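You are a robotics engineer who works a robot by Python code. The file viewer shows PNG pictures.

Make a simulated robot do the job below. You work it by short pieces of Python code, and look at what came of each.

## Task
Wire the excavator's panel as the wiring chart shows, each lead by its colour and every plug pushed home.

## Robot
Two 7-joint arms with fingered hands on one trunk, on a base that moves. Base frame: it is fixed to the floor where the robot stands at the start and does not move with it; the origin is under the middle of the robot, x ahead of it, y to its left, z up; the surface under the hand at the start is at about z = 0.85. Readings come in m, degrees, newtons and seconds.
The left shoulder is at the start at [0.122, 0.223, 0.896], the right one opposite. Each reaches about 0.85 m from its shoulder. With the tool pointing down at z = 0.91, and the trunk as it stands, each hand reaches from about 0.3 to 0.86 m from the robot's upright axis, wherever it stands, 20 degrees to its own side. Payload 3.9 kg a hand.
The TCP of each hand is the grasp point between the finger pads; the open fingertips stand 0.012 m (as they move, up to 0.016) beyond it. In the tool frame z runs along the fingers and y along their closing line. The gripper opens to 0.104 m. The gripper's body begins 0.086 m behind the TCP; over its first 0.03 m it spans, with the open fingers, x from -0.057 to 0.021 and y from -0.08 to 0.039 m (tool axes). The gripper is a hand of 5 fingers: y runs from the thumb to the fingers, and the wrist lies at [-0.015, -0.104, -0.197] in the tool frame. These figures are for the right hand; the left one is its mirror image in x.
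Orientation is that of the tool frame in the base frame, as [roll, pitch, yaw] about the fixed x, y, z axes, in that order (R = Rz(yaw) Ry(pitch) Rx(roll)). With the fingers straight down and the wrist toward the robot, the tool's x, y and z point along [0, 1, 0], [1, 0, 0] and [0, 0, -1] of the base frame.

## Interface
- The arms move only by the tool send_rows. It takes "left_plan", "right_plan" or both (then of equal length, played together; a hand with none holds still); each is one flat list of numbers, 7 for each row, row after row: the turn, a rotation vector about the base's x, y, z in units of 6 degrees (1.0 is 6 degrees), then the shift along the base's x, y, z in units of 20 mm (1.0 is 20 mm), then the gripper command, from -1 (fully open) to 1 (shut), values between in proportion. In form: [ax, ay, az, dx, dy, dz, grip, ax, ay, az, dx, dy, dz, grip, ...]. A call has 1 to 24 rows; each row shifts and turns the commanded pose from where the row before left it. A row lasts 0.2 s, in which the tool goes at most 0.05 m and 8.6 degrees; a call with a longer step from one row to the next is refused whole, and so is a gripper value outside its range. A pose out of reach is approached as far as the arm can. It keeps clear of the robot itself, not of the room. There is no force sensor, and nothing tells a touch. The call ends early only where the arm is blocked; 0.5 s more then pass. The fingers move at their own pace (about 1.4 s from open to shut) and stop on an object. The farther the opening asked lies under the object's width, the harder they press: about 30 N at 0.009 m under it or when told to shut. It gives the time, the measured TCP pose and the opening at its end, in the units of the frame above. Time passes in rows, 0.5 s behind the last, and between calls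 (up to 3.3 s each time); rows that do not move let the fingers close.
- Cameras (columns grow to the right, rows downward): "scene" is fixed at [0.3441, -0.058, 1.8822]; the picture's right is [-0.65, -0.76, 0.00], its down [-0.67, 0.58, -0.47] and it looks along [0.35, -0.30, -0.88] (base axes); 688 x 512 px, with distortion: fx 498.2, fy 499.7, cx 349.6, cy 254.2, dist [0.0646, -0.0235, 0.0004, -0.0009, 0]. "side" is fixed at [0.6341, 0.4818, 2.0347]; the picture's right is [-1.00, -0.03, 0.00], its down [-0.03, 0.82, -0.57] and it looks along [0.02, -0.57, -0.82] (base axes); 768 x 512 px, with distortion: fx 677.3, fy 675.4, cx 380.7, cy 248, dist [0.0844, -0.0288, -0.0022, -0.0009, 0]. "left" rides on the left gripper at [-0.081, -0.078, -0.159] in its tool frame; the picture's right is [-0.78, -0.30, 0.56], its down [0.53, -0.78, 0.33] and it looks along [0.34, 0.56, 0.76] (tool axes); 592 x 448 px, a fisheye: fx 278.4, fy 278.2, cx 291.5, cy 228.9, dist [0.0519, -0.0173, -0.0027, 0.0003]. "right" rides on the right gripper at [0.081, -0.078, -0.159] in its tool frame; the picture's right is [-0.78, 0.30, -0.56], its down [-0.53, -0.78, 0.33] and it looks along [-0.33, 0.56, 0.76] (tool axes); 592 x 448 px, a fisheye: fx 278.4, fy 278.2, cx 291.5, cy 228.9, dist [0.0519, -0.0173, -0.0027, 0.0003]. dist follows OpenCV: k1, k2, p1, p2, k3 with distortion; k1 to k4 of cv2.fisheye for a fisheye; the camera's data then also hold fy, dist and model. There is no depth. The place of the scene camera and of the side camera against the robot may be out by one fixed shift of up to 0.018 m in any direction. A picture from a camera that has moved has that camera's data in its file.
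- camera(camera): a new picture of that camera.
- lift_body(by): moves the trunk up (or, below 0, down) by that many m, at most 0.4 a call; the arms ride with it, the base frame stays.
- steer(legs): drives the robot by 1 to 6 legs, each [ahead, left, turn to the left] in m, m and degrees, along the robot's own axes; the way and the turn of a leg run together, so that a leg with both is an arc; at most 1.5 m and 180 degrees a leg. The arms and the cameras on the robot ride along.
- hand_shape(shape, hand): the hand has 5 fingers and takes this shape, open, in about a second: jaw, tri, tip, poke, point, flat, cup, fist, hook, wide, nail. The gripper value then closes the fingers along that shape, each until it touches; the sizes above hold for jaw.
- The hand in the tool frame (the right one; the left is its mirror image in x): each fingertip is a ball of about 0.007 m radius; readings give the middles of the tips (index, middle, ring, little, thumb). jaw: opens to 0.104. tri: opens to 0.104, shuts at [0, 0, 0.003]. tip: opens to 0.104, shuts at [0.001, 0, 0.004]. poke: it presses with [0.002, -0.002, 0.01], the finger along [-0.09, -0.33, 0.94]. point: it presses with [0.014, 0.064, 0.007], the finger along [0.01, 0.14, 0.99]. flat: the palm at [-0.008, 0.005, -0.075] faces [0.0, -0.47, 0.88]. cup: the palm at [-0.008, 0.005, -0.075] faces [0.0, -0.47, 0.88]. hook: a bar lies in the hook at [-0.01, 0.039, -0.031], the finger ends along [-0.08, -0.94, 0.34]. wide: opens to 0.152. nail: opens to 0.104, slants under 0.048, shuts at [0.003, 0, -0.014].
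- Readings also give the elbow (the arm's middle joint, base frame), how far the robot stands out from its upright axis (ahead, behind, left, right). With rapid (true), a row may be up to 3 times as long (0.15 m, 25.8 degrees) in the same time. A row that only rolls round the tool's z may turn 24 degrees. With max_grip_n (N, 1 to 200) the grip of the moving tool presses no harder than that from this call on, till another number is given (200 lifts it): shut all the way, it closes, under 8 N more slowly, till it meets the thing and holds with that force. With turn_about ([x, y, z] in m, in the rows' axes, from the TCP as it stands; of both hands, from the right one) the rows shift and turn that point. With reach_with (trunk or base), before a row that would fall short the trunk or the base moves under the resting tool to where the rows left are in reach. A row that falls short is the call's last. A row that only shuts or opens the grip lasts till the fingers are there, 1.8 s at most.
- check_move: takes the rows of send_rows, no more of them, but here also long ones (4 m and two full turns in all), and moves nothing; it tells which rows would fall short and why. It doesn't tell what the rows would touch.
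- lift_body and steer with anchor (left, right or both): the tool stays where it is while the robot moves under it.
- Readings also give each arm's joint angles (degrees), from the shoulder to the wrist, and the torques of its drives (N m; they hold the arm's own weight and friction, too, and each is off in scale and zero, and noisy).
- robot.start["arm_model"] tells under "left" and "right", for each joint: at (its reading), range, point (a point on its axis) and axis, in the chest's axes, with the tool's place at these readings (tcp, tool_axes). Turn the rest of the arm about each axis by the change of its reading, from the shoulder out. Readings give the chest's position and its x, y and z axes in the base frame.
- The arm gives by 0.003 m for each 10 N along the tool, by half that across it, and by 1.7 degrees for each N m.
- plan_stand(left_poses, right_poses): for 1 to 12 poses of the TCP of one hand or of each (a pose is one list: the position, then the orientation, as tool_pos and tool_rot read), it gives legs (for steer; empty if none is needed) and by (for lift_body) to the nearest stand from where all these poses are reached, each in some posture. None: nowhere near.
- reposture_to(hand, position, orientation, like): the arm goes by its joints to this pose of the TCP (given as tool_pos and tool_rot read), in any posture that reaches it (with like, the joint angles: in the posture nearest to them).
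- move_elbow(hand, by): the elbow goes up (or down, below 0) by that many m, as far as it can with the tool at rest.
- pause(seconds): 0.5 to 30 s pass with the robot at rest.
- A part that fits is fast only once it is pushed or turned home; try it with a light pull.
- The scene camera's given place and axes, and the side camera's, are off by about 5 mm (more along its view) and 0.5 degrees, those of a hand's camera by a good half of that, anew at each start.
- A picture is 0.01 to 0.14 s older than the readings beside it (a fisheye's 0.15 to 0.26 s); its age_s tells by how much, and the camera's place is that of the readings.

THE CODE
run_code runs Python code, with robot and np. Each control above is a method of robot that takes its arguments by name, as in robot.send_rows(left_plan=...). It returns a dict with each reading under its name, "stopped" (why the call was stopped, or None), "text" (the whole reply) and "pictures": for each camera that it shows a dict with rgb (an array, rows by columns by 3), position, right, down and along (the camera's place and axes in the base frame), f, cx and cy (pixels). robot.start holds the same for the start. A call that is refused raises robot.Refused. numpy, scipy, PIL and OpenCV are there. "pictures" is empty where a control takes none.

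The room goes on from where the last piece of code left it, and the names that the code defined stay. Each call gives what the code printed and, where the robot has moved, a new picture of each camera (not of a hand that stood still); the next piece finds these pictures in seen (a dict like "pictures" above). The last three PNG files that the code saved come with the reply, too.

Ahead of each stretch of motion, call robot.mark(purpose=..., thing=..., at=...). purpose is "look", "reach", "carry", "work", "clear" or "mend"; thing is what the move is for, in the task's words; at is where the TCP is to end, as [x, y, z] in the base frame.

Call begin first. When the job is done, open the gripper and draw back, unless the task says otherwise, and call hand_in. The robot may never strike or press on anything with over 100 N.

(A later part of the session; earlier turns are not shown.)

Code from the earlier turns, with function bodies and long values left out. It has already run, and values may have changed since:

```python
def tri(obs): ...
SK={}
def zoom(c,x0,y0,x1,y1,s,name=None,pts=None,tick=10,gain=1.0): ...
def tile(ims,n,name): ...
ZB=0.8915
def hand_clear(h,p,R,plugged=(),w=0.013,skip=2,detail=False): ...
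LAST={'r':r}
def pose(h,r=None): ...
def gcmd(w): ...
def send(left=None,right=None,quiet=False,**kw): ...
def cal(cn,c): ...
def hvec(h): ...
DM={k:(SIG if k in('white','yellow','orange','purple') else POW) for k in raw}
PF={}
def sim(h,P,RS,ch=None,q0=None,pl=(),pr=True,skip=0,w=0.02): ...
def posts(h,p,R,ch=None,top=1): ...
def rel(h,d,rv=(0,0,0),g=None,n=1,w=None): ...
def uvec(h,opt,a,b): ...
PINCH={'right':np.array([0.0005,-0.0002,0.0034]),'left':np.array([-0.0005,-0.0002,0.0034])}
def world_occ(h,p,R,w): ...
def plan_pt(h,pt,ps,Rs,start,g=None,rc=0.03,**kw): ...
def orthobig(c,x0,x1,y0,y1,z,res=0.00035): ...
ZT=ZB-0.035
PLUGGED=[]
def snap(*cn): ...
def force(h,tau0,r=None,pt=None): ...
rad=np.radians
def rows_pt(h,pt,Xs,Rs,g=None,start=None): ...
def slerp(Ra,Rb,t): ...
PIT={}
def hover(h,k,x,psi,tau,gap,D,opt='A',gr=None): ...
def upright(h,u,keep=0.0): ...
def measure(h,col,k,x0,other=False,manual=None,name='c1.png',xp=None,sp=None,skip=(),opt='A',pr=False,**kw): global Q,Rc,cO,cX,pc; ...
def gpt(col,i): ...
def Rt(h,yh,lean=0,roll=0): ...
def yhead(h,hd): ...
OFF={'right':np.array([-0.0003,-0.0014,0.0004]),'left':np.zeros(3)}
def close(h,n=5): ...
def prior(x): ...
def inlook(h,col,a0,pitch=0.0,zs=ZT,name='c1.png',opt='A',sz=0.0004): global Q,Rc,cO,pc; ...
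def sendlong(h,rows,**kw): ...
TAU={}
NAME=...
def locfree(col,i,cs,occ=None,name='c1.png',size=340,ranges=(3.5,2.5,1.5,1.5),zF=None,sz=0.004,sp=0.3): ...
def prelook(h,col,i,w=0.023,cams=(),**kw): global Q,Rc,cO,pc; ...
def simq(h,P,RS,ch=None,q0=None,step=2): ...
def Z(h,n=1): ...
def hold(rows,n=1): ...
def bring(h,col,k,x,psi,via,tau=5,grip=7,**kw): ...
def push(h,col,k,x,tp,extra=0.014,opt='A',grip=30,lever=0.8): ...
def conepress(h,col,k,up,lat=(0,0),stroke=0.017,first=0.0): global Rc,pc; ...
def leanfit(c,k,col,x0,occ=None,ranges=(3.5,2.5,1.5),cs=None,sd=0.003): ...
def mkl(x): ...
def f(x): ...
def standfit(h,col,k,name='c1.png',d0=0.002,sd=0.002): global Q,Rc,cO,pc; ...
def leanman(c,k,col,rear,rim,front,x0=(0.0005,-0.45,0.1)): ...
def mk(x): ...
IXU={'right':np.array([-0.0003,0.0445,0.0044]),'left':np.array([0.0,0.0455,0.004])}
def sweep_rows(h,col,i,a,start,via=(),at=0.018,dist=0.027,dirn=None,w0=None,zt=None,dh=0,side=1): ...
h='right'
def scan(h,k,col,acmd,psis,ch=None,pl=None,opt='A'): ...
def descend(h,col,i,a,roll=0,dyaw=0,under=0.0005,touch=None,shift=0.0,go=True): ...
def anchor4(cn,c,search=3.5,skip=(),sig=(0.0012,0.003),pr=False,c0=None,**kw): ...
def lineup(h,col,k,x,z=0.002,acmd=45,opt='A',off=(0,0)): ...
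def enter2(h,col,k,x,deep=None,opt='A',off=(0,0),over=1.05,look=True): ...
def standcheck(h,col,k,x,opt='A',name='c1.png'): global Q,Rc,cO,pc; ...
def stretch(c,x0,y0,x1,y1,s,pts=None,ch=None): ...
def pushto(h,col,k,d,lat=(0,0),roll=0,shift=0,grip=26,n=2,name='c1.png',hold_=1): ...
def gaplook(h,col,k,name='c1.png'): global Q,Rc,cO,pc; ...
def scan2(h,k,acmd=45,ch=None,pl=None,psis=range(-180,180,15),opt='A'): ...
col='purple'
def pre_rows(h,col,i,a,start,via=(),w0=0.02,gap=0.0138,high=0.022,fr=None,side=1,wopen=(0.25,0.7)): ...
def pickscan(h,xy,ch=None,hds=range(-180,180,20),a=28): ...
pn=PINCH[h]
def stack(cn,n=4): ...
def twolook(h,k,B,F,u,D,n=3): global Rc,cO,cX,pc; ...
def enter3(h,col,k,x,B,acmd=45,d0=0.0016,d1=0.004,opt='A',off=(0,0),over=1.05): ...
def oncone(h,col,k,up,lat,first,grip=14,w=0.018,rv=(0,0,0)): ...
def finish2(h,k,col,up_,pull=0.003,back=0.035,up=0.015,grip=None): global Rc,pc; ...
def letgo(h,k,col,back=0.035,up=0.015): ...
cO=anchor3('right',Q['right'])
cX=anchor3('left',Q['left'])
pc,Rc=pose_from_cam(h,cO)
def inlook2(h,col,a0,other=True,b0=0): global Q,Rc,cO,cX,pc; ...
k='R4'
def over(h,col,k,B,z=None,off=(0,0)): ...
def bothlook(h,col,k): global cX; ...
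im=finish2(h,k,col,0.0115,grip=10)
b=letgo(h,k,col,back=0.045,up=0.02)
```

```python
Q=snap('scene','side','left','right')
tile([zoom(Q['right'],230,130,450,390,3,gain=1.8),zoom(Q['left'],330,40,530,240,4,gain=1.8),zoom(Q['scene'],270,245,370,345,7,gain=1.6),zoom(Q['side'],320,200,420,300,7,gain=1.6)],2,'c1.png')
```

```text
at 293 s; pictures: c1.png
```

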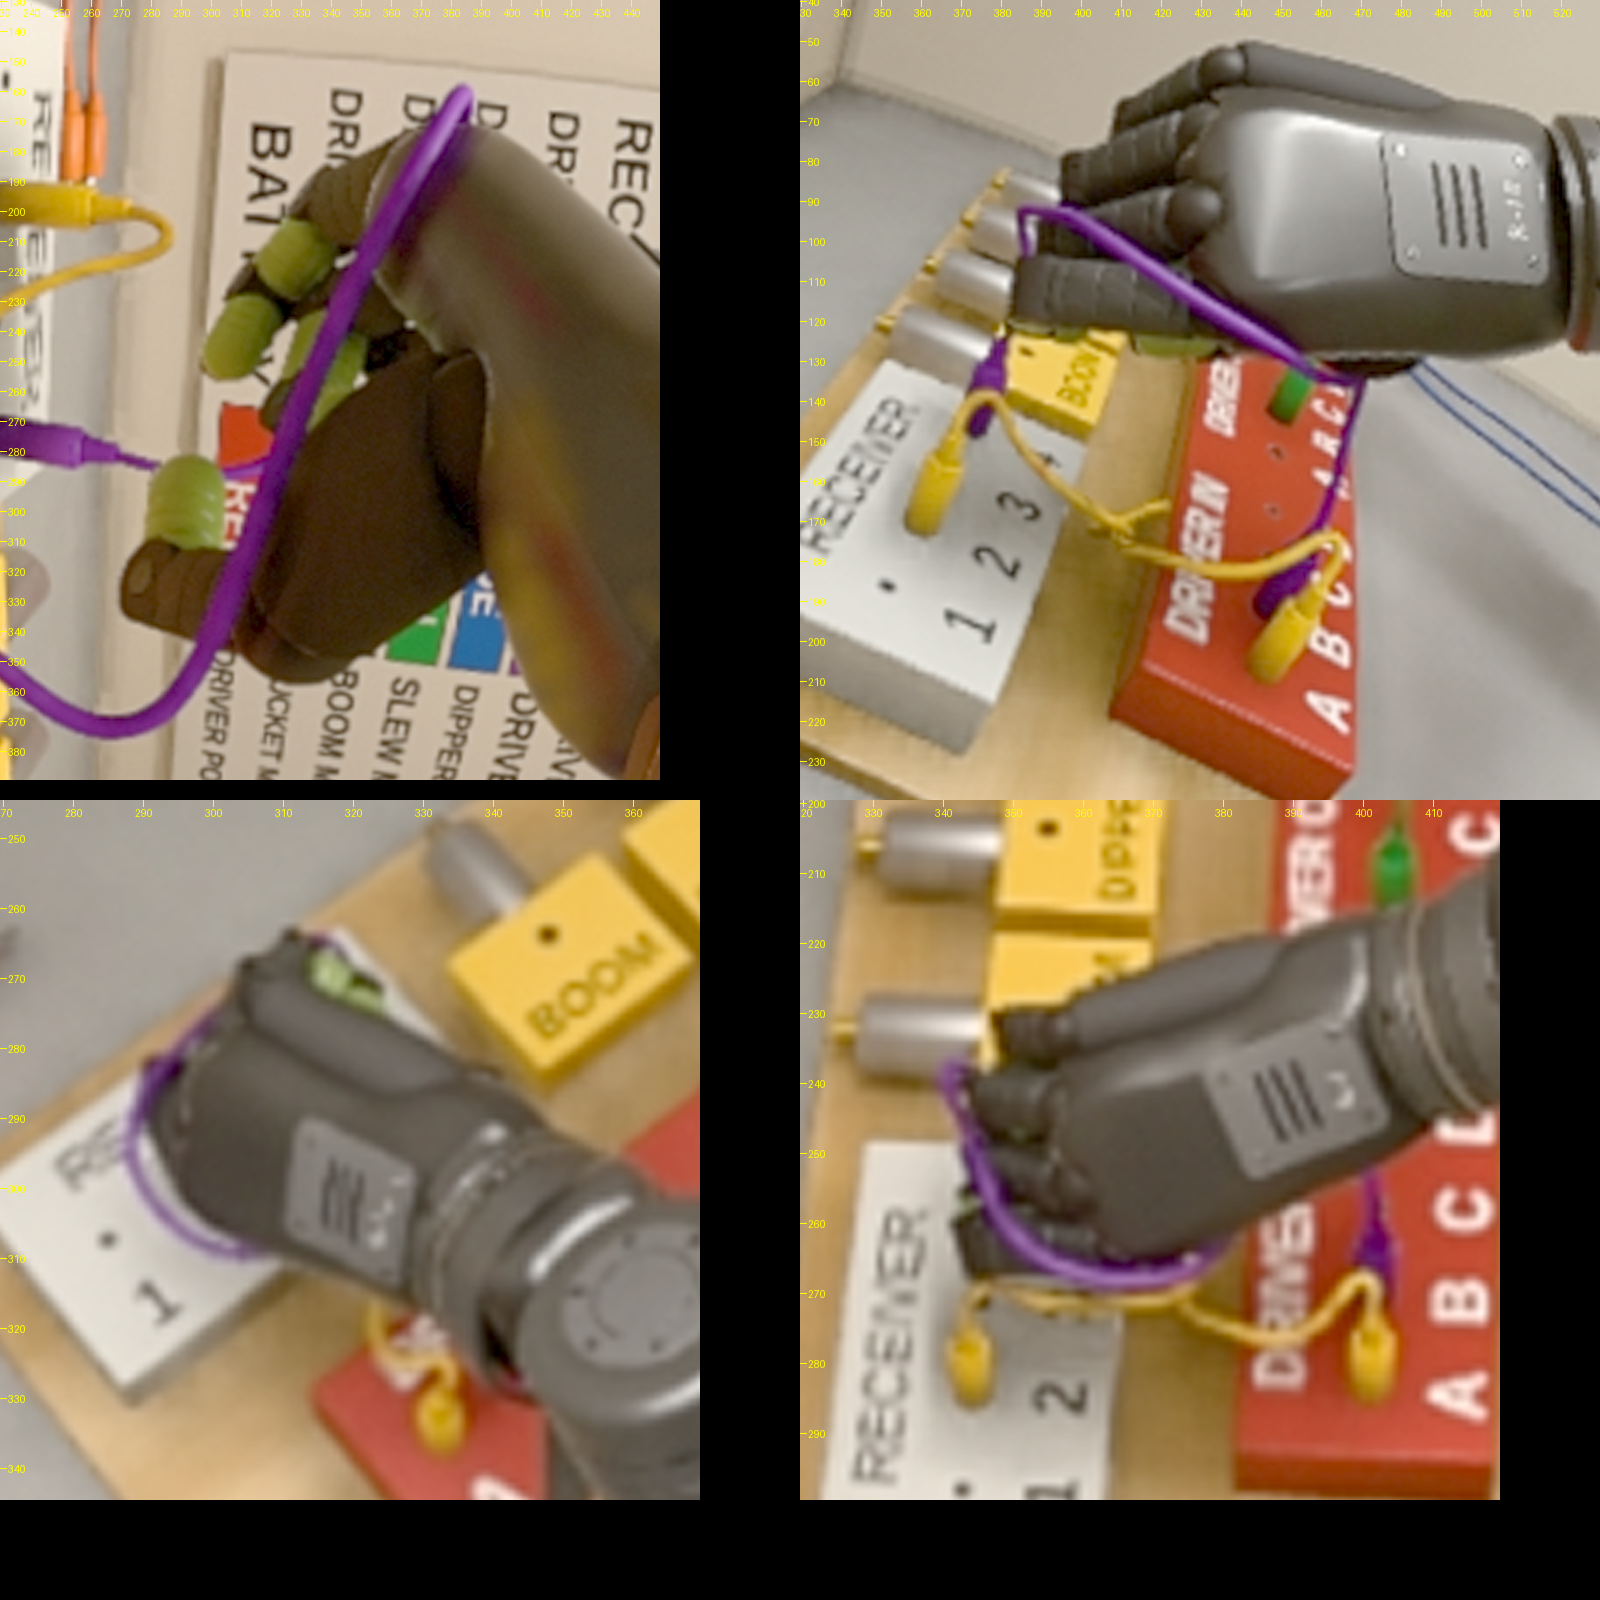

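```python
cS,cD=cal('scene',Q['scene']),cal('side',Q['side'])
tile([orthobig(cS,0.31,0.59,-0.74,-0.48,ZT+0.005,res=0.0005),orthobig(cD,0.31,0.59,-0.74,-0.48,ZT+0.005,res=0.0005)],2,'c1.png')
pickscan('right',(0.51,-0.635),hds=range(-60,41,10))
R=Rt(h,yhead(h,rad(-22)),28);posts(h,np.array([0.51,-0.635,ZT+0.0065])-R@pn,R)
```

```text
right (0.51, -0.635) -60:26+ -50:29+ -40:31+ -30:30- -20:34- -10:39- 0:46- 10:54- 20:57- 30:53- 40:47-
   [ 23.  12. -10.  81. -25. -82. 106.] margin 33 clear 88 [ 0.1652 -0.4234  0.9668]
   [  81.   37. -123.   81. -138.   72.  -11.] margin 24 clear 85 [ 0.2324 -0.5804  1.2019]
at 293 s; pictures: c1.png
```

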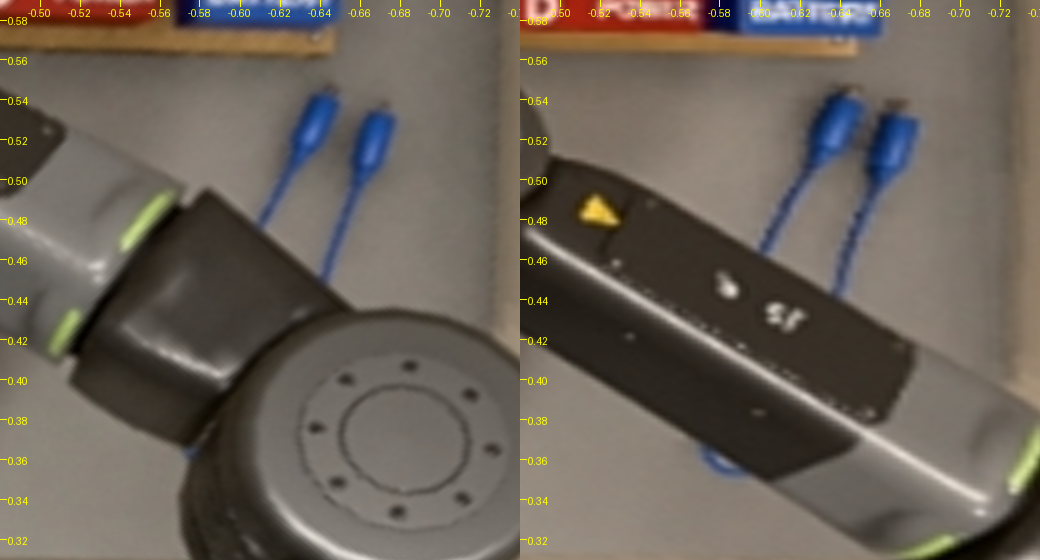

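```python
col='blue';PF[col,0]=(np.array([0.5395,-0.6415,ZT+0.00675]),rad(-25));PF[col,1]=(np.array([0.532,-0.670,ZT+0.00675]),rad(-18));PIT[col,0]=PIT[col,1]=0
def pre_rows(h,col,i,a,start,via=(),w0=0.02,gap=0.0138,high=0.022,fr=None,dyaw=0,wopen=(0.25,0.7),v=0.042):
    G=gpt(col,i);hd=PF[col,i][1];R=Rt(h,yhead(h,hd)+dyaw,a);S0=G+hvec(rad(yhead(h,hd)))*gap;S0[2]=ZT+0.0092;ix=IXU[h];X=start[0]+start[1]@ix
    pts=[np.array(v_,float) for v_ in via]+[S0+[0,0,high+0.045],S0+[0,0,high]]
    if fr is None: d=np.cumsum(np.linalg.norm(np.diff([X]+pts[:-1],axis=0),axis=1));fr=list(d/d[-1]*0.95)+[1]
    rows,P,RS=plan_pt(h,ix,pts,[slerp(start[1],R,f) for f in fr],start,rc=0.04,e0=1.0,e1=2,g=gcmd(0.078),v=v);n=len(rows)
    rows[:,6]=np.interp(np.arange(n),[0,n*wopen[0],n*wopen[1]],[gcmd(w0),gcmd(w0),gcmd(0.078)]);sim(h,P,RS,pl=PLUGGED);return hold(rows),P,RS
st=(pc+(-Rc[:,2]*0.045+[0,0,0.02]),Rc);print(st[0],pose(h)[0]);st=pose(h);X=st[0]+st[1]@IXU[h];print(X)
rows,P,RS=pre_rows(h,col,0,28,st,via=[X+[-0.075,0.012,0.03],(0.60,-0.29,1.04),(0.53,-0.52,1.02)],gap=0.015,dyaw=20,fr=[0.0,0.17,0.7,0.97,1],wopen=(0.45,0.8))
simq(h,P,RS)
```

```text
[ 0.7139 -0.269   0.9432] [ 0.7103 -0.2696  0.9451]
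[ 0.7457 -0.2423  0.9456]
right 23 rows; joint margin [33 36 37 32 26 22 20 19 19 19 19 19 17 17 16 16 18 20 22 25 27 31 32] 
 arm [205 187 169 153 139 125 116 108 102  96  91  87  84  81  79  78  78  80  83  86  91  96  98] 
 hand [ 44  47  64  84 106 123 133 138 131 127 126 128 133 140 138 130 121 113 101  87  70  52  42] 
 q end [ 39.  43. -53.  95.  10. -83. 125.]
0 [  83   10 -110   85   15  -51   38] m 33 dq 6
2 [  86   17 -110  105   13  -65   44] m 37 dq 9
4 [  85   23 -106  118   11  -78   56] m 26 dq 6
6 [  81   29 -102  124    8  -87   65] m 20 dq 5
8 [ 75  34 -98 125   4 -92  74] m 19 dq 4
10 [ 69  38 -92 125   2 -95  82] m 19 dq 4
12 [ 63  41 -84 125   2 -98  90] m 17 dq 4
14 [ 58  44 -76 123   4 -99  98] m 16 dq 4
16 [ 51  46 -67 118   6 -97 105] m 18 dq 4
18 [ 45  46 -59 110   8 -93 113] m 22 dq 4
20 [ 40  44 -52 101  11 -88 120] m 27 dq 5
22 [ 39  43 -53  95  10 -83 125] m 32 dq 1
at 293 s; pictures: none, as the robot has not moved
```

```python
robot.mark(purpose='reach',thing='blue lead, plug',at=list(map(float,gpt(col,0)-RS[-1]@pn)))
r=sendlong(h,rows,max_grip_n=20)
ims=prelook(h,col,0,w=0.078,sz=0.0005,sp=0.02);ims+=locfree(col,1,[cO],occ=world_occ(h,pc,Rc,0.078),name=None,sz=0.0005,sp=0.02);tile(ims,2,'c1.png')
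```

```text
t 298.6 stopped: None chest [0.1081, -0.0897, 1.2565] base [0.1294, -0.1003, -22.7]
right [0.5239, -0.6046, 0.886] [179.8, -27.9, -4.9] open 0.0755 
   q [50.1, 46.2, -70.3, 94.2, 16.7, -81.3, 134.4] elbow [0.1435, -0.5898, 1.1045] 
   tips [-0.0003, 0.0464, 0.004] [0.0001, -0.0471, 0.0029] tau [16.4, 3.89, 4.4, 2.5, -1.11, -0.06, -0.14]
(with 109 edges) 0 marks; nudge [-1.9 -2.3 -1.5 -0.2  0.6 -0.5] sd [0.3 0.5 0.4]
blue 0 [ 0.5392 -0.6415  0.8577] [-25.5   0.5] moved [-0.3 -0.  -0.1] [46] rms 0.33 pin over table 4.0
blue 1 [ 0.5308 -0.669   0.8577] [-18.3   0.6] moved [-1.2  1.  -0.2] [35] rms 0.83 pin over table 3.9
at 299 s; pictures: scene, right, side, c1.png
```

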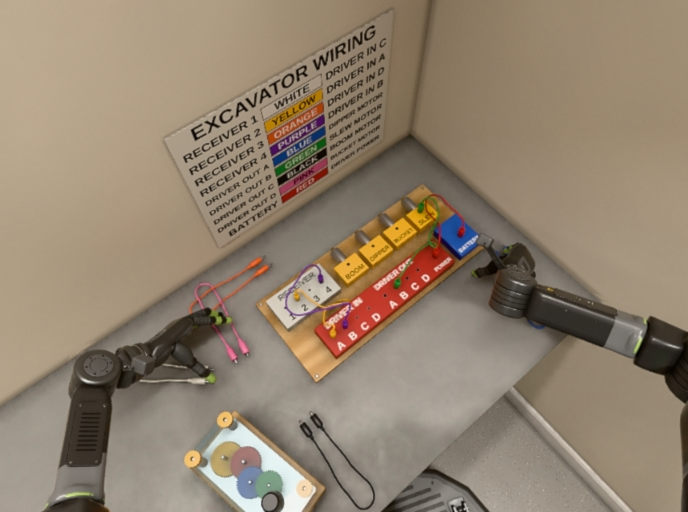

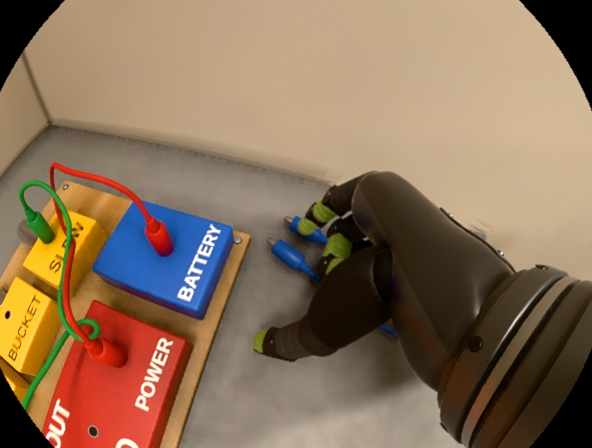

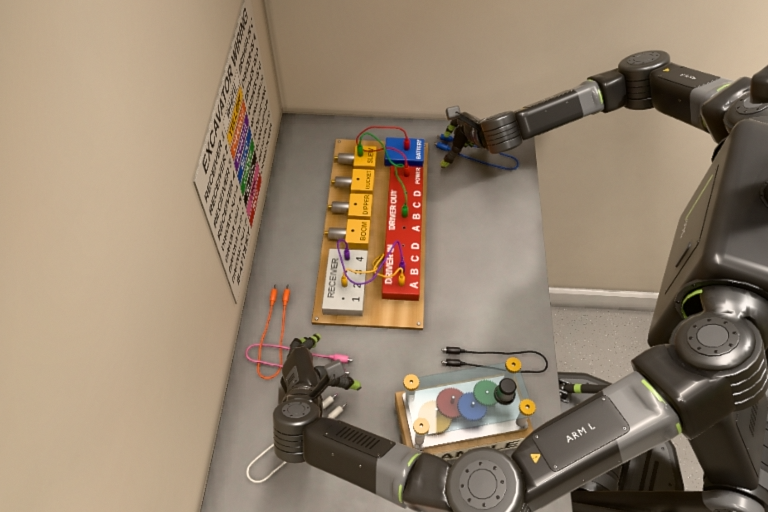

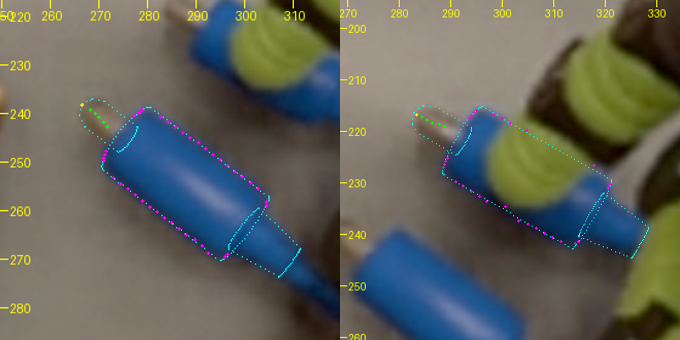

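```python
def part_rows(h,col,i,lean,start,sweep=0.024,gap=0.0138,roll=0,dz=-0.0002,dyaw=0,wend=0.022):
    """upright index into the gap, push the neighbour away, then come down round the plug with the nails"""
    G=gpt(col,i);hd=PF[col,i][1];R=Rt(h,yhead(h,hd),lean,roll);R0=Rt(h,yhead(h,hd)+dyaw,lean,roll);yv=hvec(rad(yhead(h,hd)));IX=np.array(LAST['r'][h+'_fingertips'][0])+OFF[h];pn=PINCH[h]
    S0=G+yv*gap;S0[2]=ZT+0.0092;X0=start[0]+start[1]@IX
    Xs=[S0+[0,0,0.5*(X0-S0)[2]],S0+[0,0,0.004],S0+yv*0.002,S0+yv*sweep*0.55,S0+yv*sweep];Ra=[slerp(start[1],R0,.7),R0,R0]+list(slerp(R0,R,[.15,.35]))
    r1,P1,R1=rows_pt(h,IX,Xs,Ra,start=start)
    X=P1[-1]+Ra[-1]@pn;T=G+[0,0,dz]
    r2,P2,R2=rows_pt(h,pn,[X+(T-X)*[a,a,b] for a,b in((.15,0),(.5,0),(.9,.15),(1,.55),(1,.9),(1,1))],list(slerp(R0,R,[.55,.8,1,1,1,1])),start=(P1[-1],Ra[-1]),g=[gcmd(w) for w in(0.06,0.045,0.03,wend,wend,wend)])
    return np.r_[r1,r2],P1+P2,R1+R2
PIT[col,0]=0
rows,P,RS=part_rows(h,col,0,28,(pc,Rc),gap=0.0148,sweep=0.022,dz=ZT+0.0064-gpt(col,0)[2],dyaw=20)
print([round(1000*hand_clear(h,p_,R_,PLUGGED,0.03,2)) for p_,R_ in zip(P,RS)]);sim(h,P,RS)
robot.mark(purpose='reach',thing='blue plug',at=list(map(float,P[-1])))
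send(**{h:rows},quiet=True);w=close(h)
if w>0.004: x,im=inlook(h,col,28,sz=0.0005)
```

```text
[33, 27, 23, 23, 23, 23, 23, 20, 12, 5, 2]
right 11 rows; joint margin [35 35 36 35 33 30 27 26 25 25 25] 
 arm [ 79  81  81  81  83  87  94 100 103 105 106] 
 hand [30 24 20 20 20 20 20 17  9  2  0] 
 q end [ 51.  36. -72.  76.  17. -87. 147.]
closed: opening 0.0083 tips [0.0037, 0.0106, -0.0128] [0.0027, -0.0145, -0.0145]
(with 55 edges) in hand [  2.04  -2.78 -14.28] [29.3 -0.9] 36 rms 0.63 pinch z 7.0
at 303 s; pictures: scene, right, side, c1.png
```

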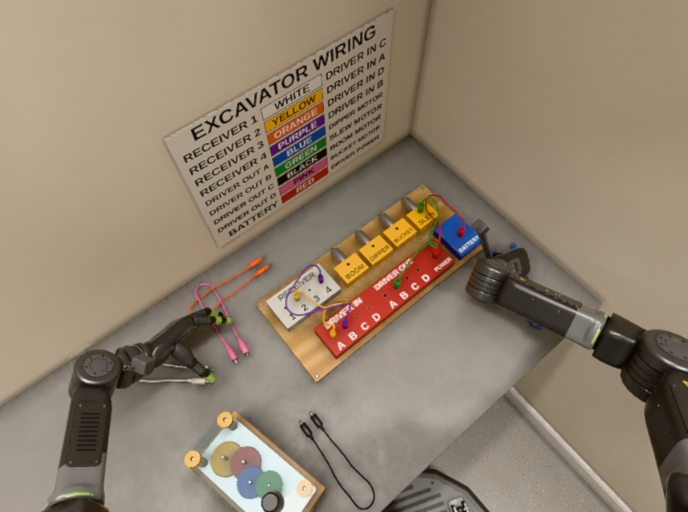

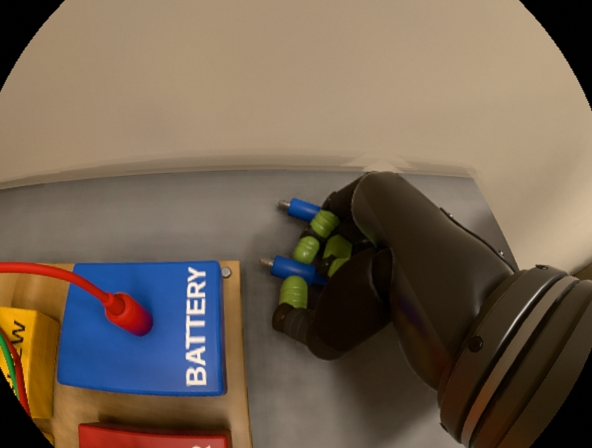

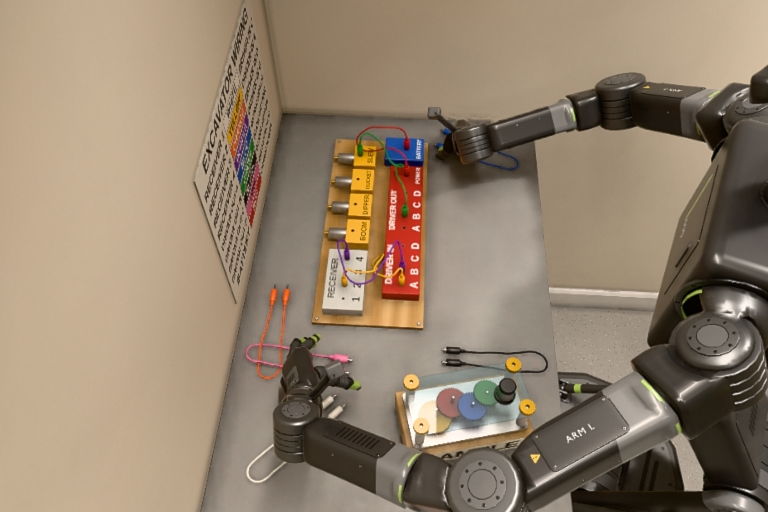

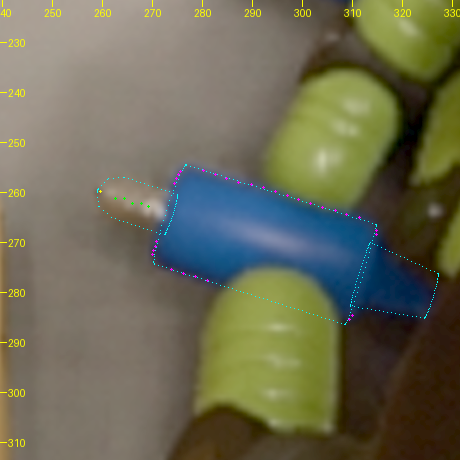

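```python
k='OA';D=DM[col];x0=x.copy();x0[:3]=[0.0021,-0.003,-0.0139];x0[3]=rad(26);x0[4]=rad(-1);T=pc+Rc@pn
ph,Rh=hover(h,k,x0,38,42-26,0.008,D);Hh=ph+Rh@pn;RT=Rt(h,-35,20,3)
r1,P1,R1=rows_pt(h,pn,[T+[0,0,z] for z in(0.005,0.013,0.026)],[Rc]*3,start=(pc,Rc),g=1)
pts=[np.array([0.505,-0.615,1.04]),np.array([0.475,-0.52,1.25]),np.array([0.51,-0.44,1.15]),np.array([0.58,-0.39,1.02]),Hh+[0,0,0.035],Hh]
Rs=[slerp(Rc,RT,.45),RT]+[slerp(RT,Rh,f) for f in(.3,.75,.98,1)]
r2,P2,R2=plan_pt(h,pn,pts,Rs,(P1[-1],Rc),g=1,v=0.034,e0=1.0,e1=3,rc=0.06)
P=list(P1)+list(P2);RS=list(R1)+list(R2);rows=hold(np.r_[r1,r2]);sim(h,P,RS,pl=PLUGGED,w=0.012);simq(h,P,RS,step=3)
print(np.round([(p_+R_@pn) for p_,R_ in zip(P,RS)][10:24],3))
```

```text
right 30 rows; joint margin [27 26 25 25 25 27 28 31 32 31 29 28 28 30 29 26 24 22 22 22 24 25 27 30 33 37 42 43 43 43] 
 arm [108 105 102  93  78  65  54  45  38  34  30  27  27  28  30  33  36  40  44  49  55  61  68  76  86  96 106 115 119 121] 
 hand [  5  13  25  34  57  58  61  66  76  88 103 113 121 132 156 181 202 222 232 207 182 157 133 109  86  63  39  18  10   9] 
 q end [  73.   28. -104.   96.    7.  -51.   30.]
0 [ 50  36 -68  77  15 -88 145] m 27 dq 0
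3 [ 51  40 -67  84  17 -90 141] m 25 dq 4
6 [ 55  53 -62 103  24 -87 120] m 28 dq 7
9 [ 63  62 -59 113  40 -82 100] m 31 dq 7
12 [ 75  64 -55 116  60 -81  78] m 28 dq 8
15 [ 81  58 -55 118  65 -84  65] m 26 dq 4
18 [ 79  52 -68 122  49 -78  57] m 22 dq 5
21 [ 79  45 -82 119  34 -71  47] m 25 dq 5
24 [ 78  37 -94 111  21 -63  36] m 33 dq 4
27 [  75   29 -104   98   10  -53   30] m 43 dq 4
29 [  73   28 -104   96    7  -51   30] m 43 dq 1
[[ 0.494 -0.579  1.12 ]
 [ 0.489 -0.565  1.151]
 [ 0.485 -0.551  1.181]
 [ 0.481 -0.537  1.21 ]
 [ 0.482 -0.51   1.225]
 [ 0.489 -0.487  1.209]
 [ 0.497 -0.469  1.187]
 [ 0.506 -0.453  1.164]
 [ 0.516 -0.44   1.141]
 [ 0.527 -0.429  1.12 ]
 [ 0.538 -0.42   1.098]
 [ 0.549 -0.412  1.077]
 [ 0.561 -0.404  1.055]
 [ 0.573 -0.396  1.034]]
at 303 s; pictures: none, as the robot has not moved
```

```python
pts=[np.array([0.505,-0.615,1.05]),np.array([0.485,-0.56,1.24]),np.array([0.485,-0.415,1.225]),np.array([0.555,-0.385,1.07]),Hh+[0,0,0.04],Hh]
Rs=[slerp(Rc,RT,.45),slerp(Rc,RT,.9),slerp(RT,Rh,.12)]+[slerp(RT,Rh,f) for f in(.58,.98,1)]
r2,P2,R2=plan_pt(h,pn,pts,Rs,(P1[-1],Rc),g=1,v=0.034,e0=1.0,e1=3,rc=0.06)
P=list(P1)+list(P2);RS=list(R1)+list(R2);rows=hold(np.r_[r1,r2]);sim(h,P,RS,pl=PLUGGED,w=0.012)
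robot.mark(purpose='carry',thing='blue plug to DRIVER OUT A',at=list(map(float,P[-1])))
r=send(right=rows[:12],max_grip_n=9,quiet=True);r=send(right=rows[12:]) if not r['stopped'] else r
x,F,u=measure(h,col,k,x0.copy(),xp=x0.copy(),sp=(0.001,0.0005,0.0008,0.25,0.03),name='c2.png')
B=F+u*(D['Lp']-D['rp']);twolook(h,k,B,F,u,D)
```

```text
right 32 rows; joint margin [27 26 25 25 25 26 28 30 31 32 31 31 31 28 25 22 22 21 20 20 21 22 24 26 28 31 35 38 42 46 47 46] 
 arm [108 105 102  93  78  65  54  45  38  33  29  29  28  30  32  38  42  47  53  57  60  64  69  75  80  86  92  99 107 115 119 120] 
 hand [  5  13  25  34  56  58  60  64  71  79  89  97 102 116 145 178 211 241 261 256 229 202 176 149 127 106  84  62  41  18  10   9] 
 q end [  70.   29. -101.   96.    6.  -52.   27.]
t 310.1 stopped: None chest [0.1083, -0.0884, 1.2556] base [0.1294, -0.1003, -22.7]
right [0.6298, -0.3811, 0.9126] [178.7, 47.8, 126.8] open 0.0066 
   q [68.6, 28.7, -98.2, 96.0, 6.6, -52.6, 25.4] elbow [0.2569, -0.5444, 1.145] 
   tips [0.0037, 0.0106, -0.0128] [0.0034, -0.0137, -0.0152] tau [17.78, 0.81, 5.02, 2.25, -1.16, 0.16, 0.03]
21 marks; nudge [-1.  -0.5 -1.4 -0.7 -1.9 -1.1] sd [0.1 0.2 0.1]
pinch [  2.54  -3.28 -13.27] a,b [18.2 -0.8] tip [27.24 -3.64 -5.15] [38] rms 0.50
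tip-socket mm [-1.72  3.88  8.06] axis [-0.249  0.321 -0.914]
ball-socket by the model [-1.   3.  10.6] nudge [-1.  -0.5 -1.4 -0.7 -1.9 -1.1]
[262.3 258.7] [247.8 259.2]
[452.7 148.7] [449.1 152.7]
at 310 s; pictures: scene, right, side, c2.png, c1.png
```

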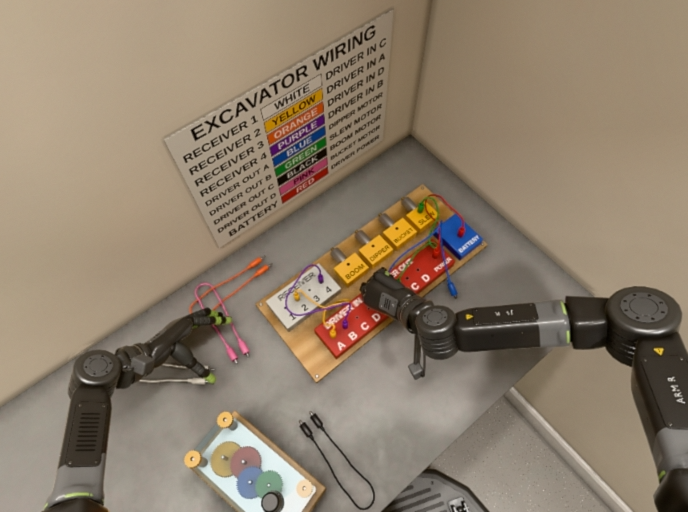

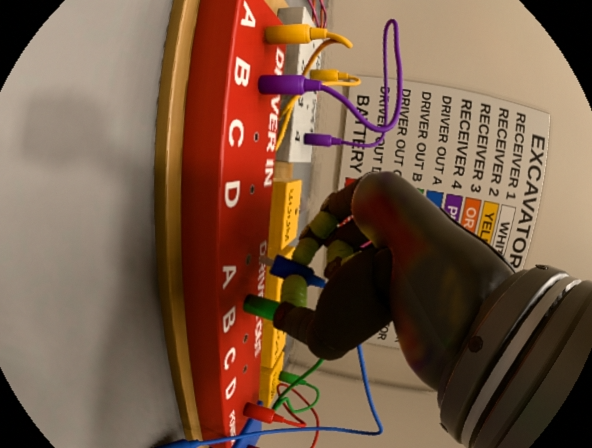

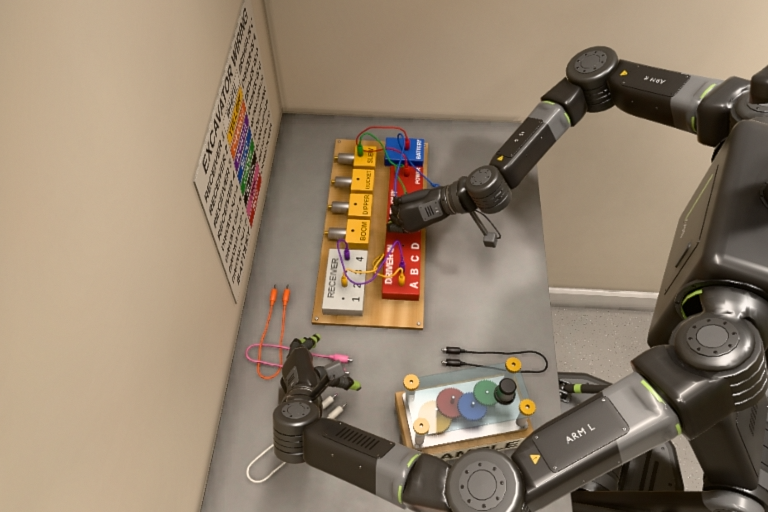

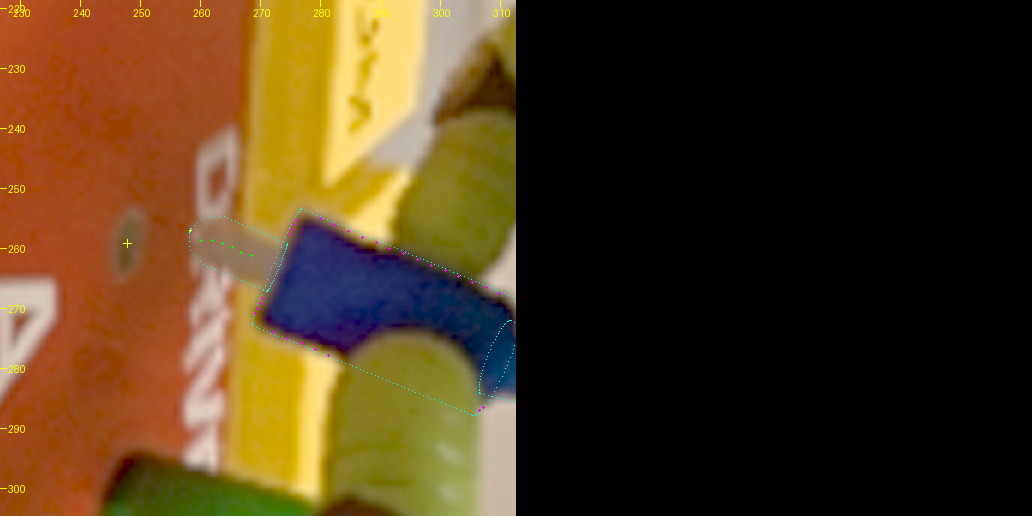

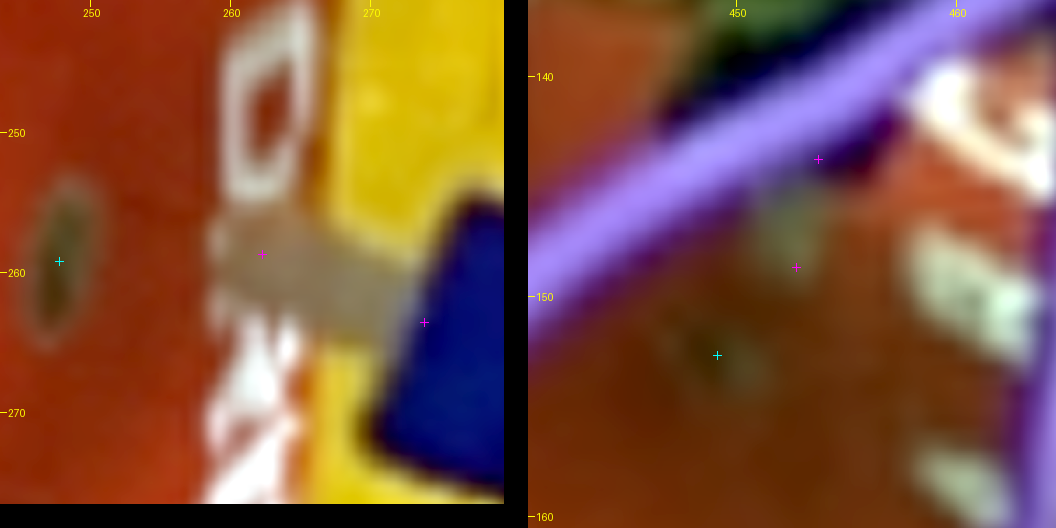

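```python
Bw,res=tri([(cO,(262.3,258.7)),(cX,(452.2,148.5))]);print(np.round((Bw-SK[k])*1000,1),res);B=Rc.T@(Bw-pc)
def enter3(h,col,k,x,B,acmd=43,d0=None,d1=None,opt='A',off=(0,0),over=1.03):
    """set the pin's tip in the hole as it leans, then stand the plug up over the hole while it sinks"""
    rp=DM[col]['rp'];d0=d0 or(0.0016 if rp<0.002 else 0.0012);d1=d1 or(0.0065 if rp<0.002 else 0.0042)
    G=x[:3];Lb=np.linalg.norm(B-G);w=Rc@(B-G)/Lb;S=SK[k]+np.r_[off,0];b0=pc+Rc@B;z0=b0[2]-ZB;Rn=upright(h,uvec(h,opt,rad(acmd),x[4]))
    Bs=([S+np.r_[(b0-S)[:2]*0.3,0.55*z0+0.45*rp],S+[0,0,rp+0.0008]] if z0>rp+0.003 else [])+[S+[0,0,0.0006],S+[0,0,-d0]];Xs=[b-w*Lb for b in Bs];Rs=[Rc]*len(Bs);n=3
    for f in np.arange(1,n+1)/n:
        l=w[:2]*(1-min(1,f*1.15)*over);Xs.append(S+[0,0,-d0-(d1-d0)*f**1.5]-np.r_[l,-np.sqrt(1-l@l)]*Lb);Rs.append(slerp(Rc,Rn,f))
    rows,P,RS=rows_pt(h,G,Xs,Rs,start=(pc,Rc))
    robot.mark(purpose='work',thing='%s plug into %s'%(col,NAME[k]),at=list(map(float,P[-1])))
    TAU[h]=np.array(LAST['r'][h+'_joint torques']);r=send(**{h:hold(rows)},quiet=True);print('force',force(h,TAU[h])[0],'opening',r[h+'_opening'])
enter3(h,col,k,x,B);g,e=bothlook(h,col,k)
```

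```text
[-0.2  2.6 10.3] [array([0., 0.]), array([-0.,  0.])]
force [-1.5 -2.4  6.7] opening 0.0065
20 marks; nudge [ 0.4 -1.7 -1.6 -2.1 -1.3 -0.3] pinch-socket [ 1.5 -1.5 21.9]
edges at [(np.float64(8.7), 79), (np.float64(7.3), 28), (np.float64(-4.8), 16)]
at 312 s; pictures: scene, right, side, c1.png
```

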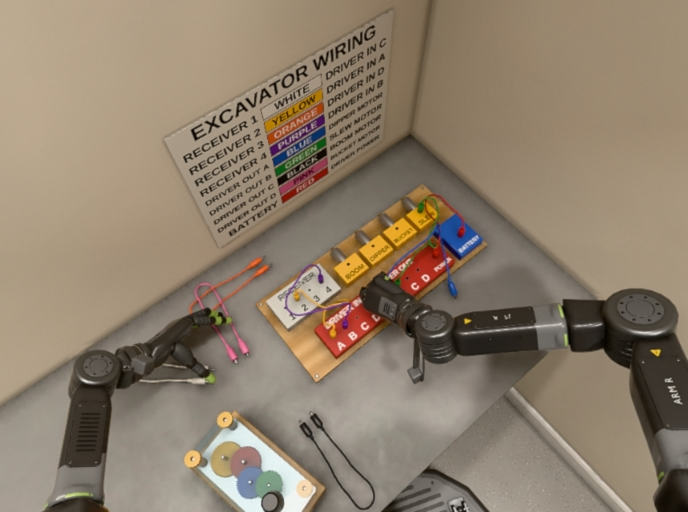

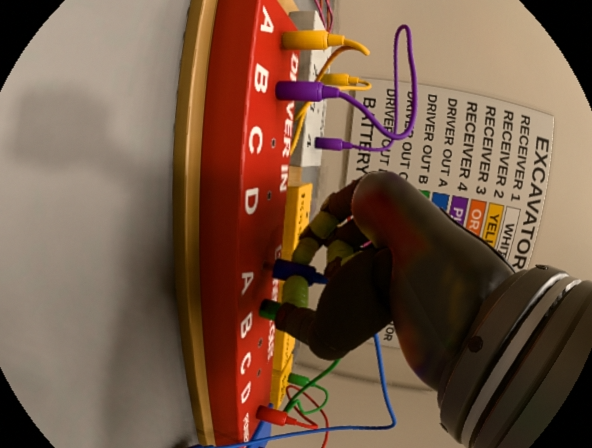

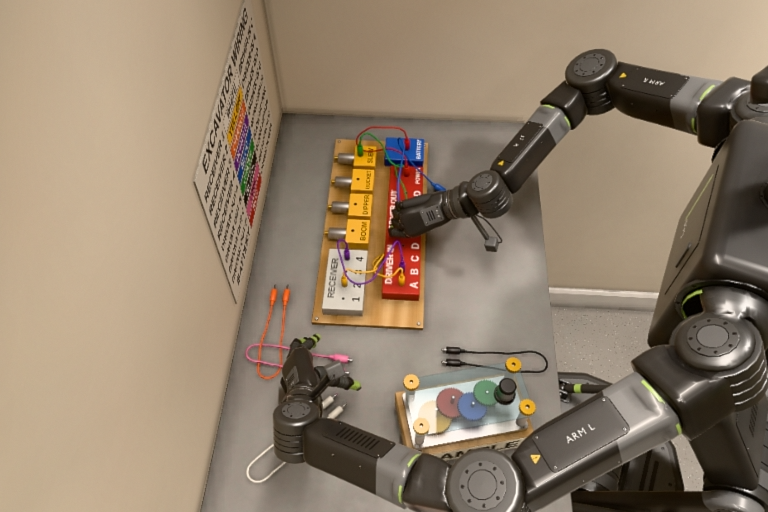

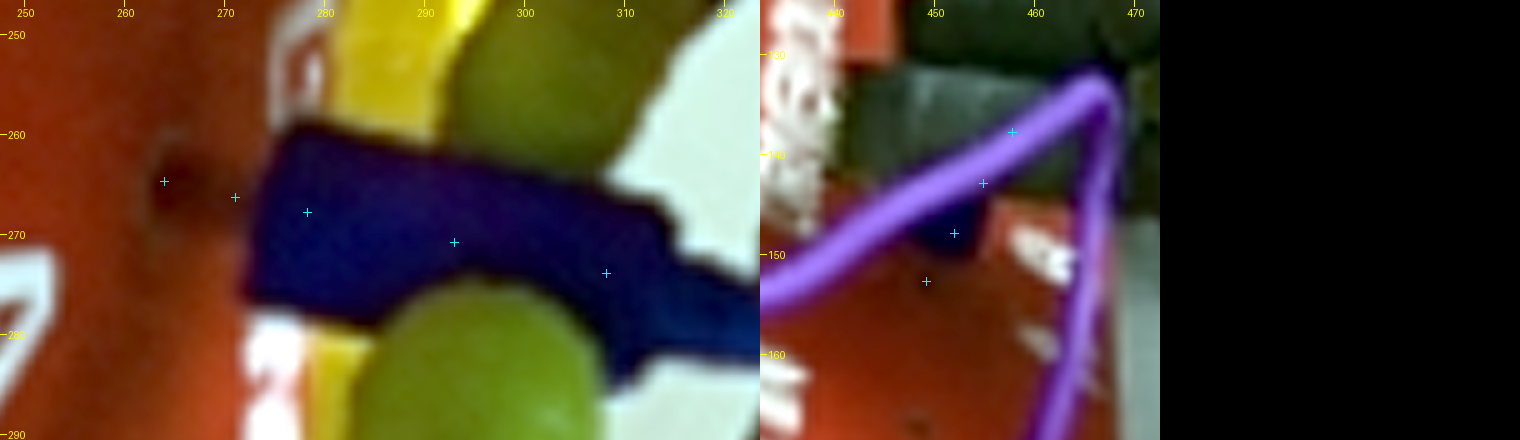

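```python
g,e,im=pushto(h,col,k,0.001,lat=(-0.002,0.0017),grip=26,n=2,name=None);g,e=bothlook(h,col,k)
```

```text
force [ 2.8 -3.   4.4] opening 0.0052 tips [0.0038, 0.0111, -0.0124] [0.0022, -0.0134, -0.0145] None
19 marks; nudge [-0.5 -1.   0.5 -0.5 -1.2  1.6] pinch-socket [-1.   1.1 21. ]
edges at [(np.float64(6.8), 73), (np.float64(5.2), 20), (np.float64(1.4), 16)]
19 marks; nudge [-0.5 -1.   0.5 -0.5 -1.2  1.5] pinch-socket [-1.   1.1 21. ]
edges at [(np.float64(6.8), 70), (np.float64(1.5), 24), (np.float64(5.1), 16)]
at 313 s; pictures: scene, side, c1.png
```

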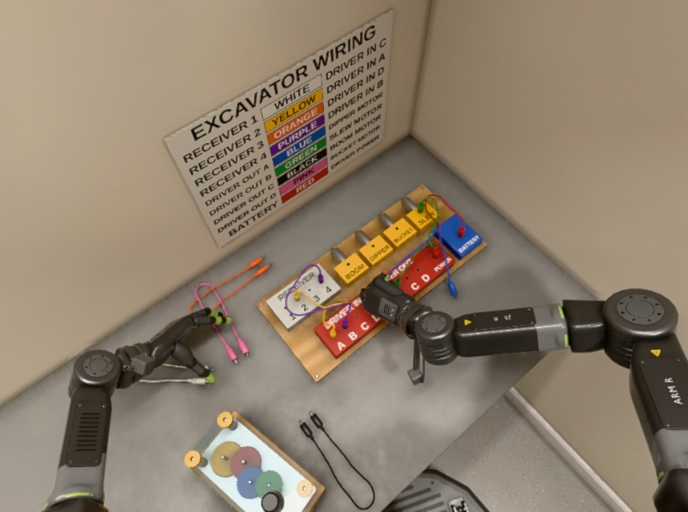

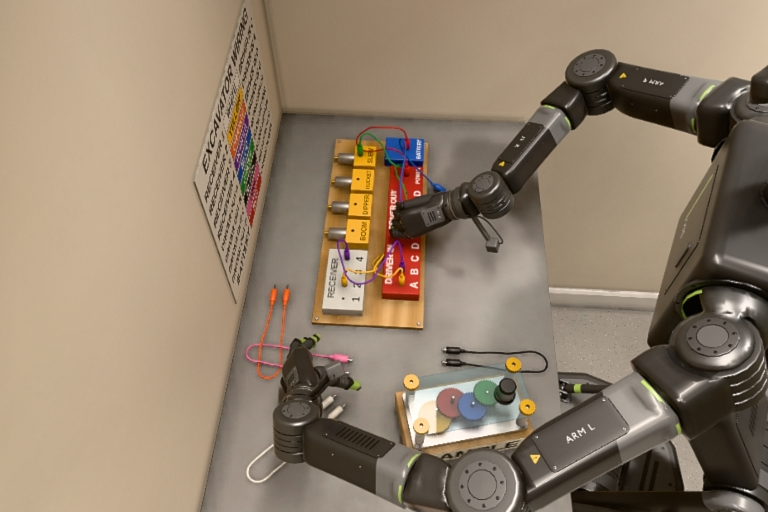

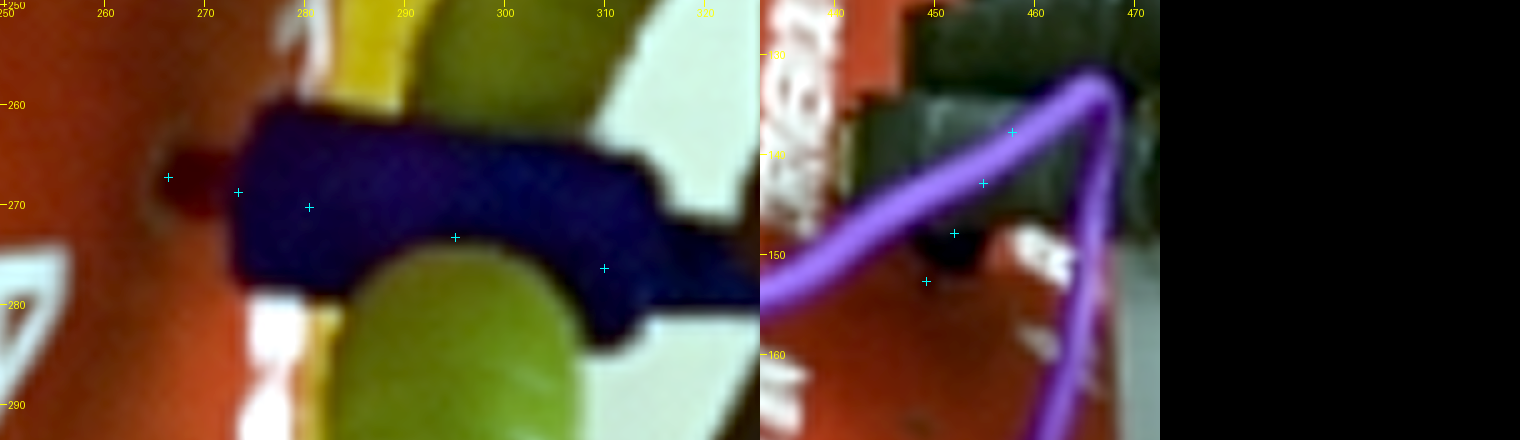

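```python
g,e,im=pushto(h,col,k,0.018,lat=(0.001,-0.0014),roll=3,shift=0.002,grip=28,n=5,hold_=2)
```

```text
force [-3.  -2.4 19.6] opening 0.0056 tips [0.0031, 0.0108, -0.0119] [0.0011, -0.0131, -0.0163] None
16 marks; nudge [ 0.1 -0.5 -1.1 -0.8 -2.8 -0. ] pinch-socket [-2.4  0.9 11.7]
edges at [(np.float64(0.2), 49), (np.float64(7.6), 28), (np.float64(-0.8), 24)]
at 314 s; pictures: scene, right, side, c1.png
```

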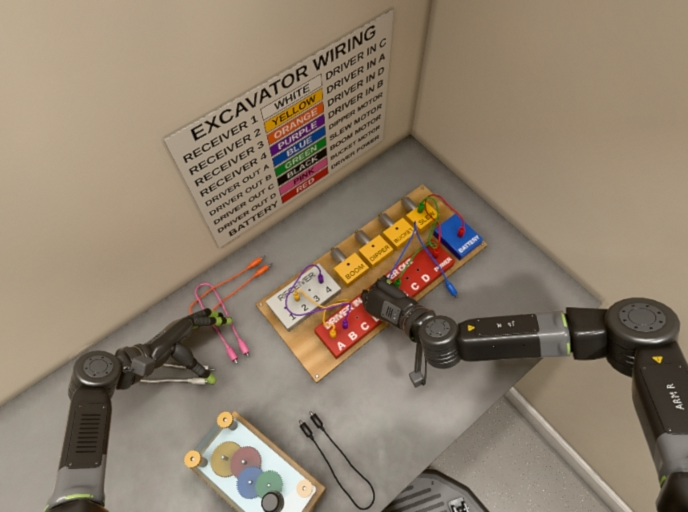

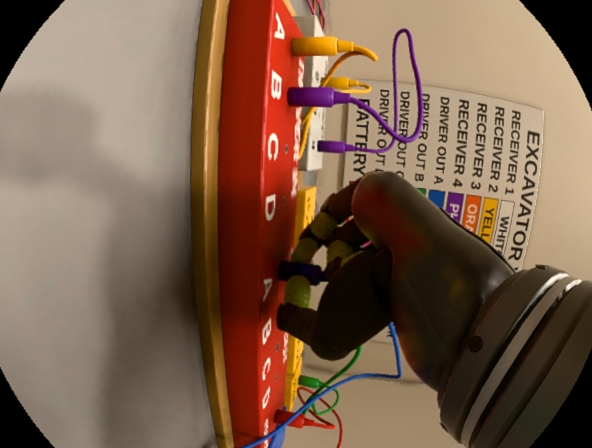

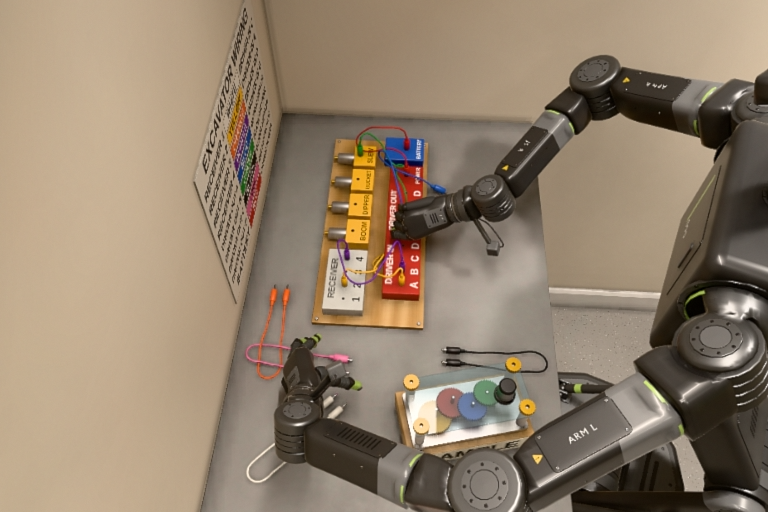

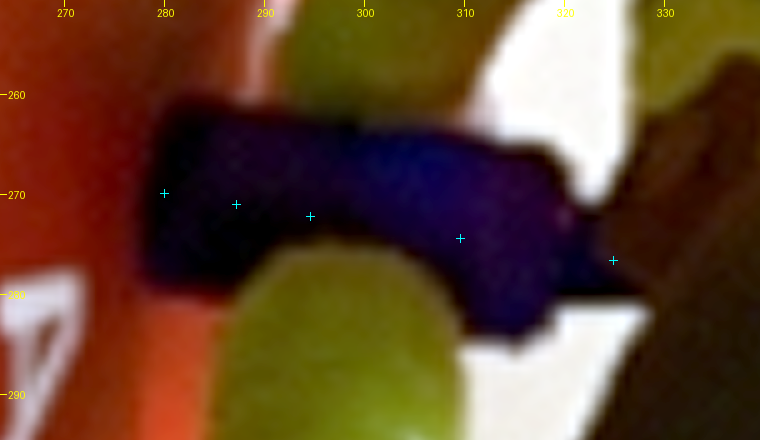

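```python
PLUGGED.append('OA')
def finish2(h,k,col,up_,pull=0.003,grip=None,unshift=0.002):
    """unload and pull lightly in one go"""
    p_,R_=pose(h);Y=R_[:,1]*[1,1,0];Y/=np.linalg.norm(Y)
    robot.mark(purpose='work',thing='plug in %s: light pull'%NAME[k],at=list(map(float,p_+[0,0,0.005])))
    r=send(**{h:rel(h,Y*unshift+[0,0,up_+pull],n=3,w=[.45,.35,.2])},quiet=True,**({'max_grip_n':grip} if grip else {}));print('pull',force(h,TAU[h])[0])
    g,e,im=gaplook(h,col,k,None);return im
im=finish2(h,k,col,0.0105,grip=10)
b=letgo(h,k,col,back=0.035,up=0.02);tile([im,b],2,'c1.png')
Q=snap('scene','side','left','right');cS,cD=cal('scene',Q['scene']),cal('side',Q['side'])
tile([orthobig(cS,0.46,0.68,-0.60,-0.38,ZT+0.008,res=0.0004),orthobig(cD,0.46,0.68,-0.60,-0.38,ZT+0.008,res=0.0004)],2,'c2.png')
```

```text
pull [-2.1  0.2  1.7]
16 marks; nudge [-0.9 -0.7 -1.2 -1.6 -2.4 -0.4] pinch-socket [-1.7  1.1 12.8]
edges at [(np.float64(0.5), 47), (np.float64(8.1), 26), (np.float64(6.8), 24)]
edges at [(np.float64(0.7), 57), (np.float64(13.1), 19), (np.float64(-1.2), 15)]
at 318 s; pictures: scene, right, side, c1.png, c2.png
```

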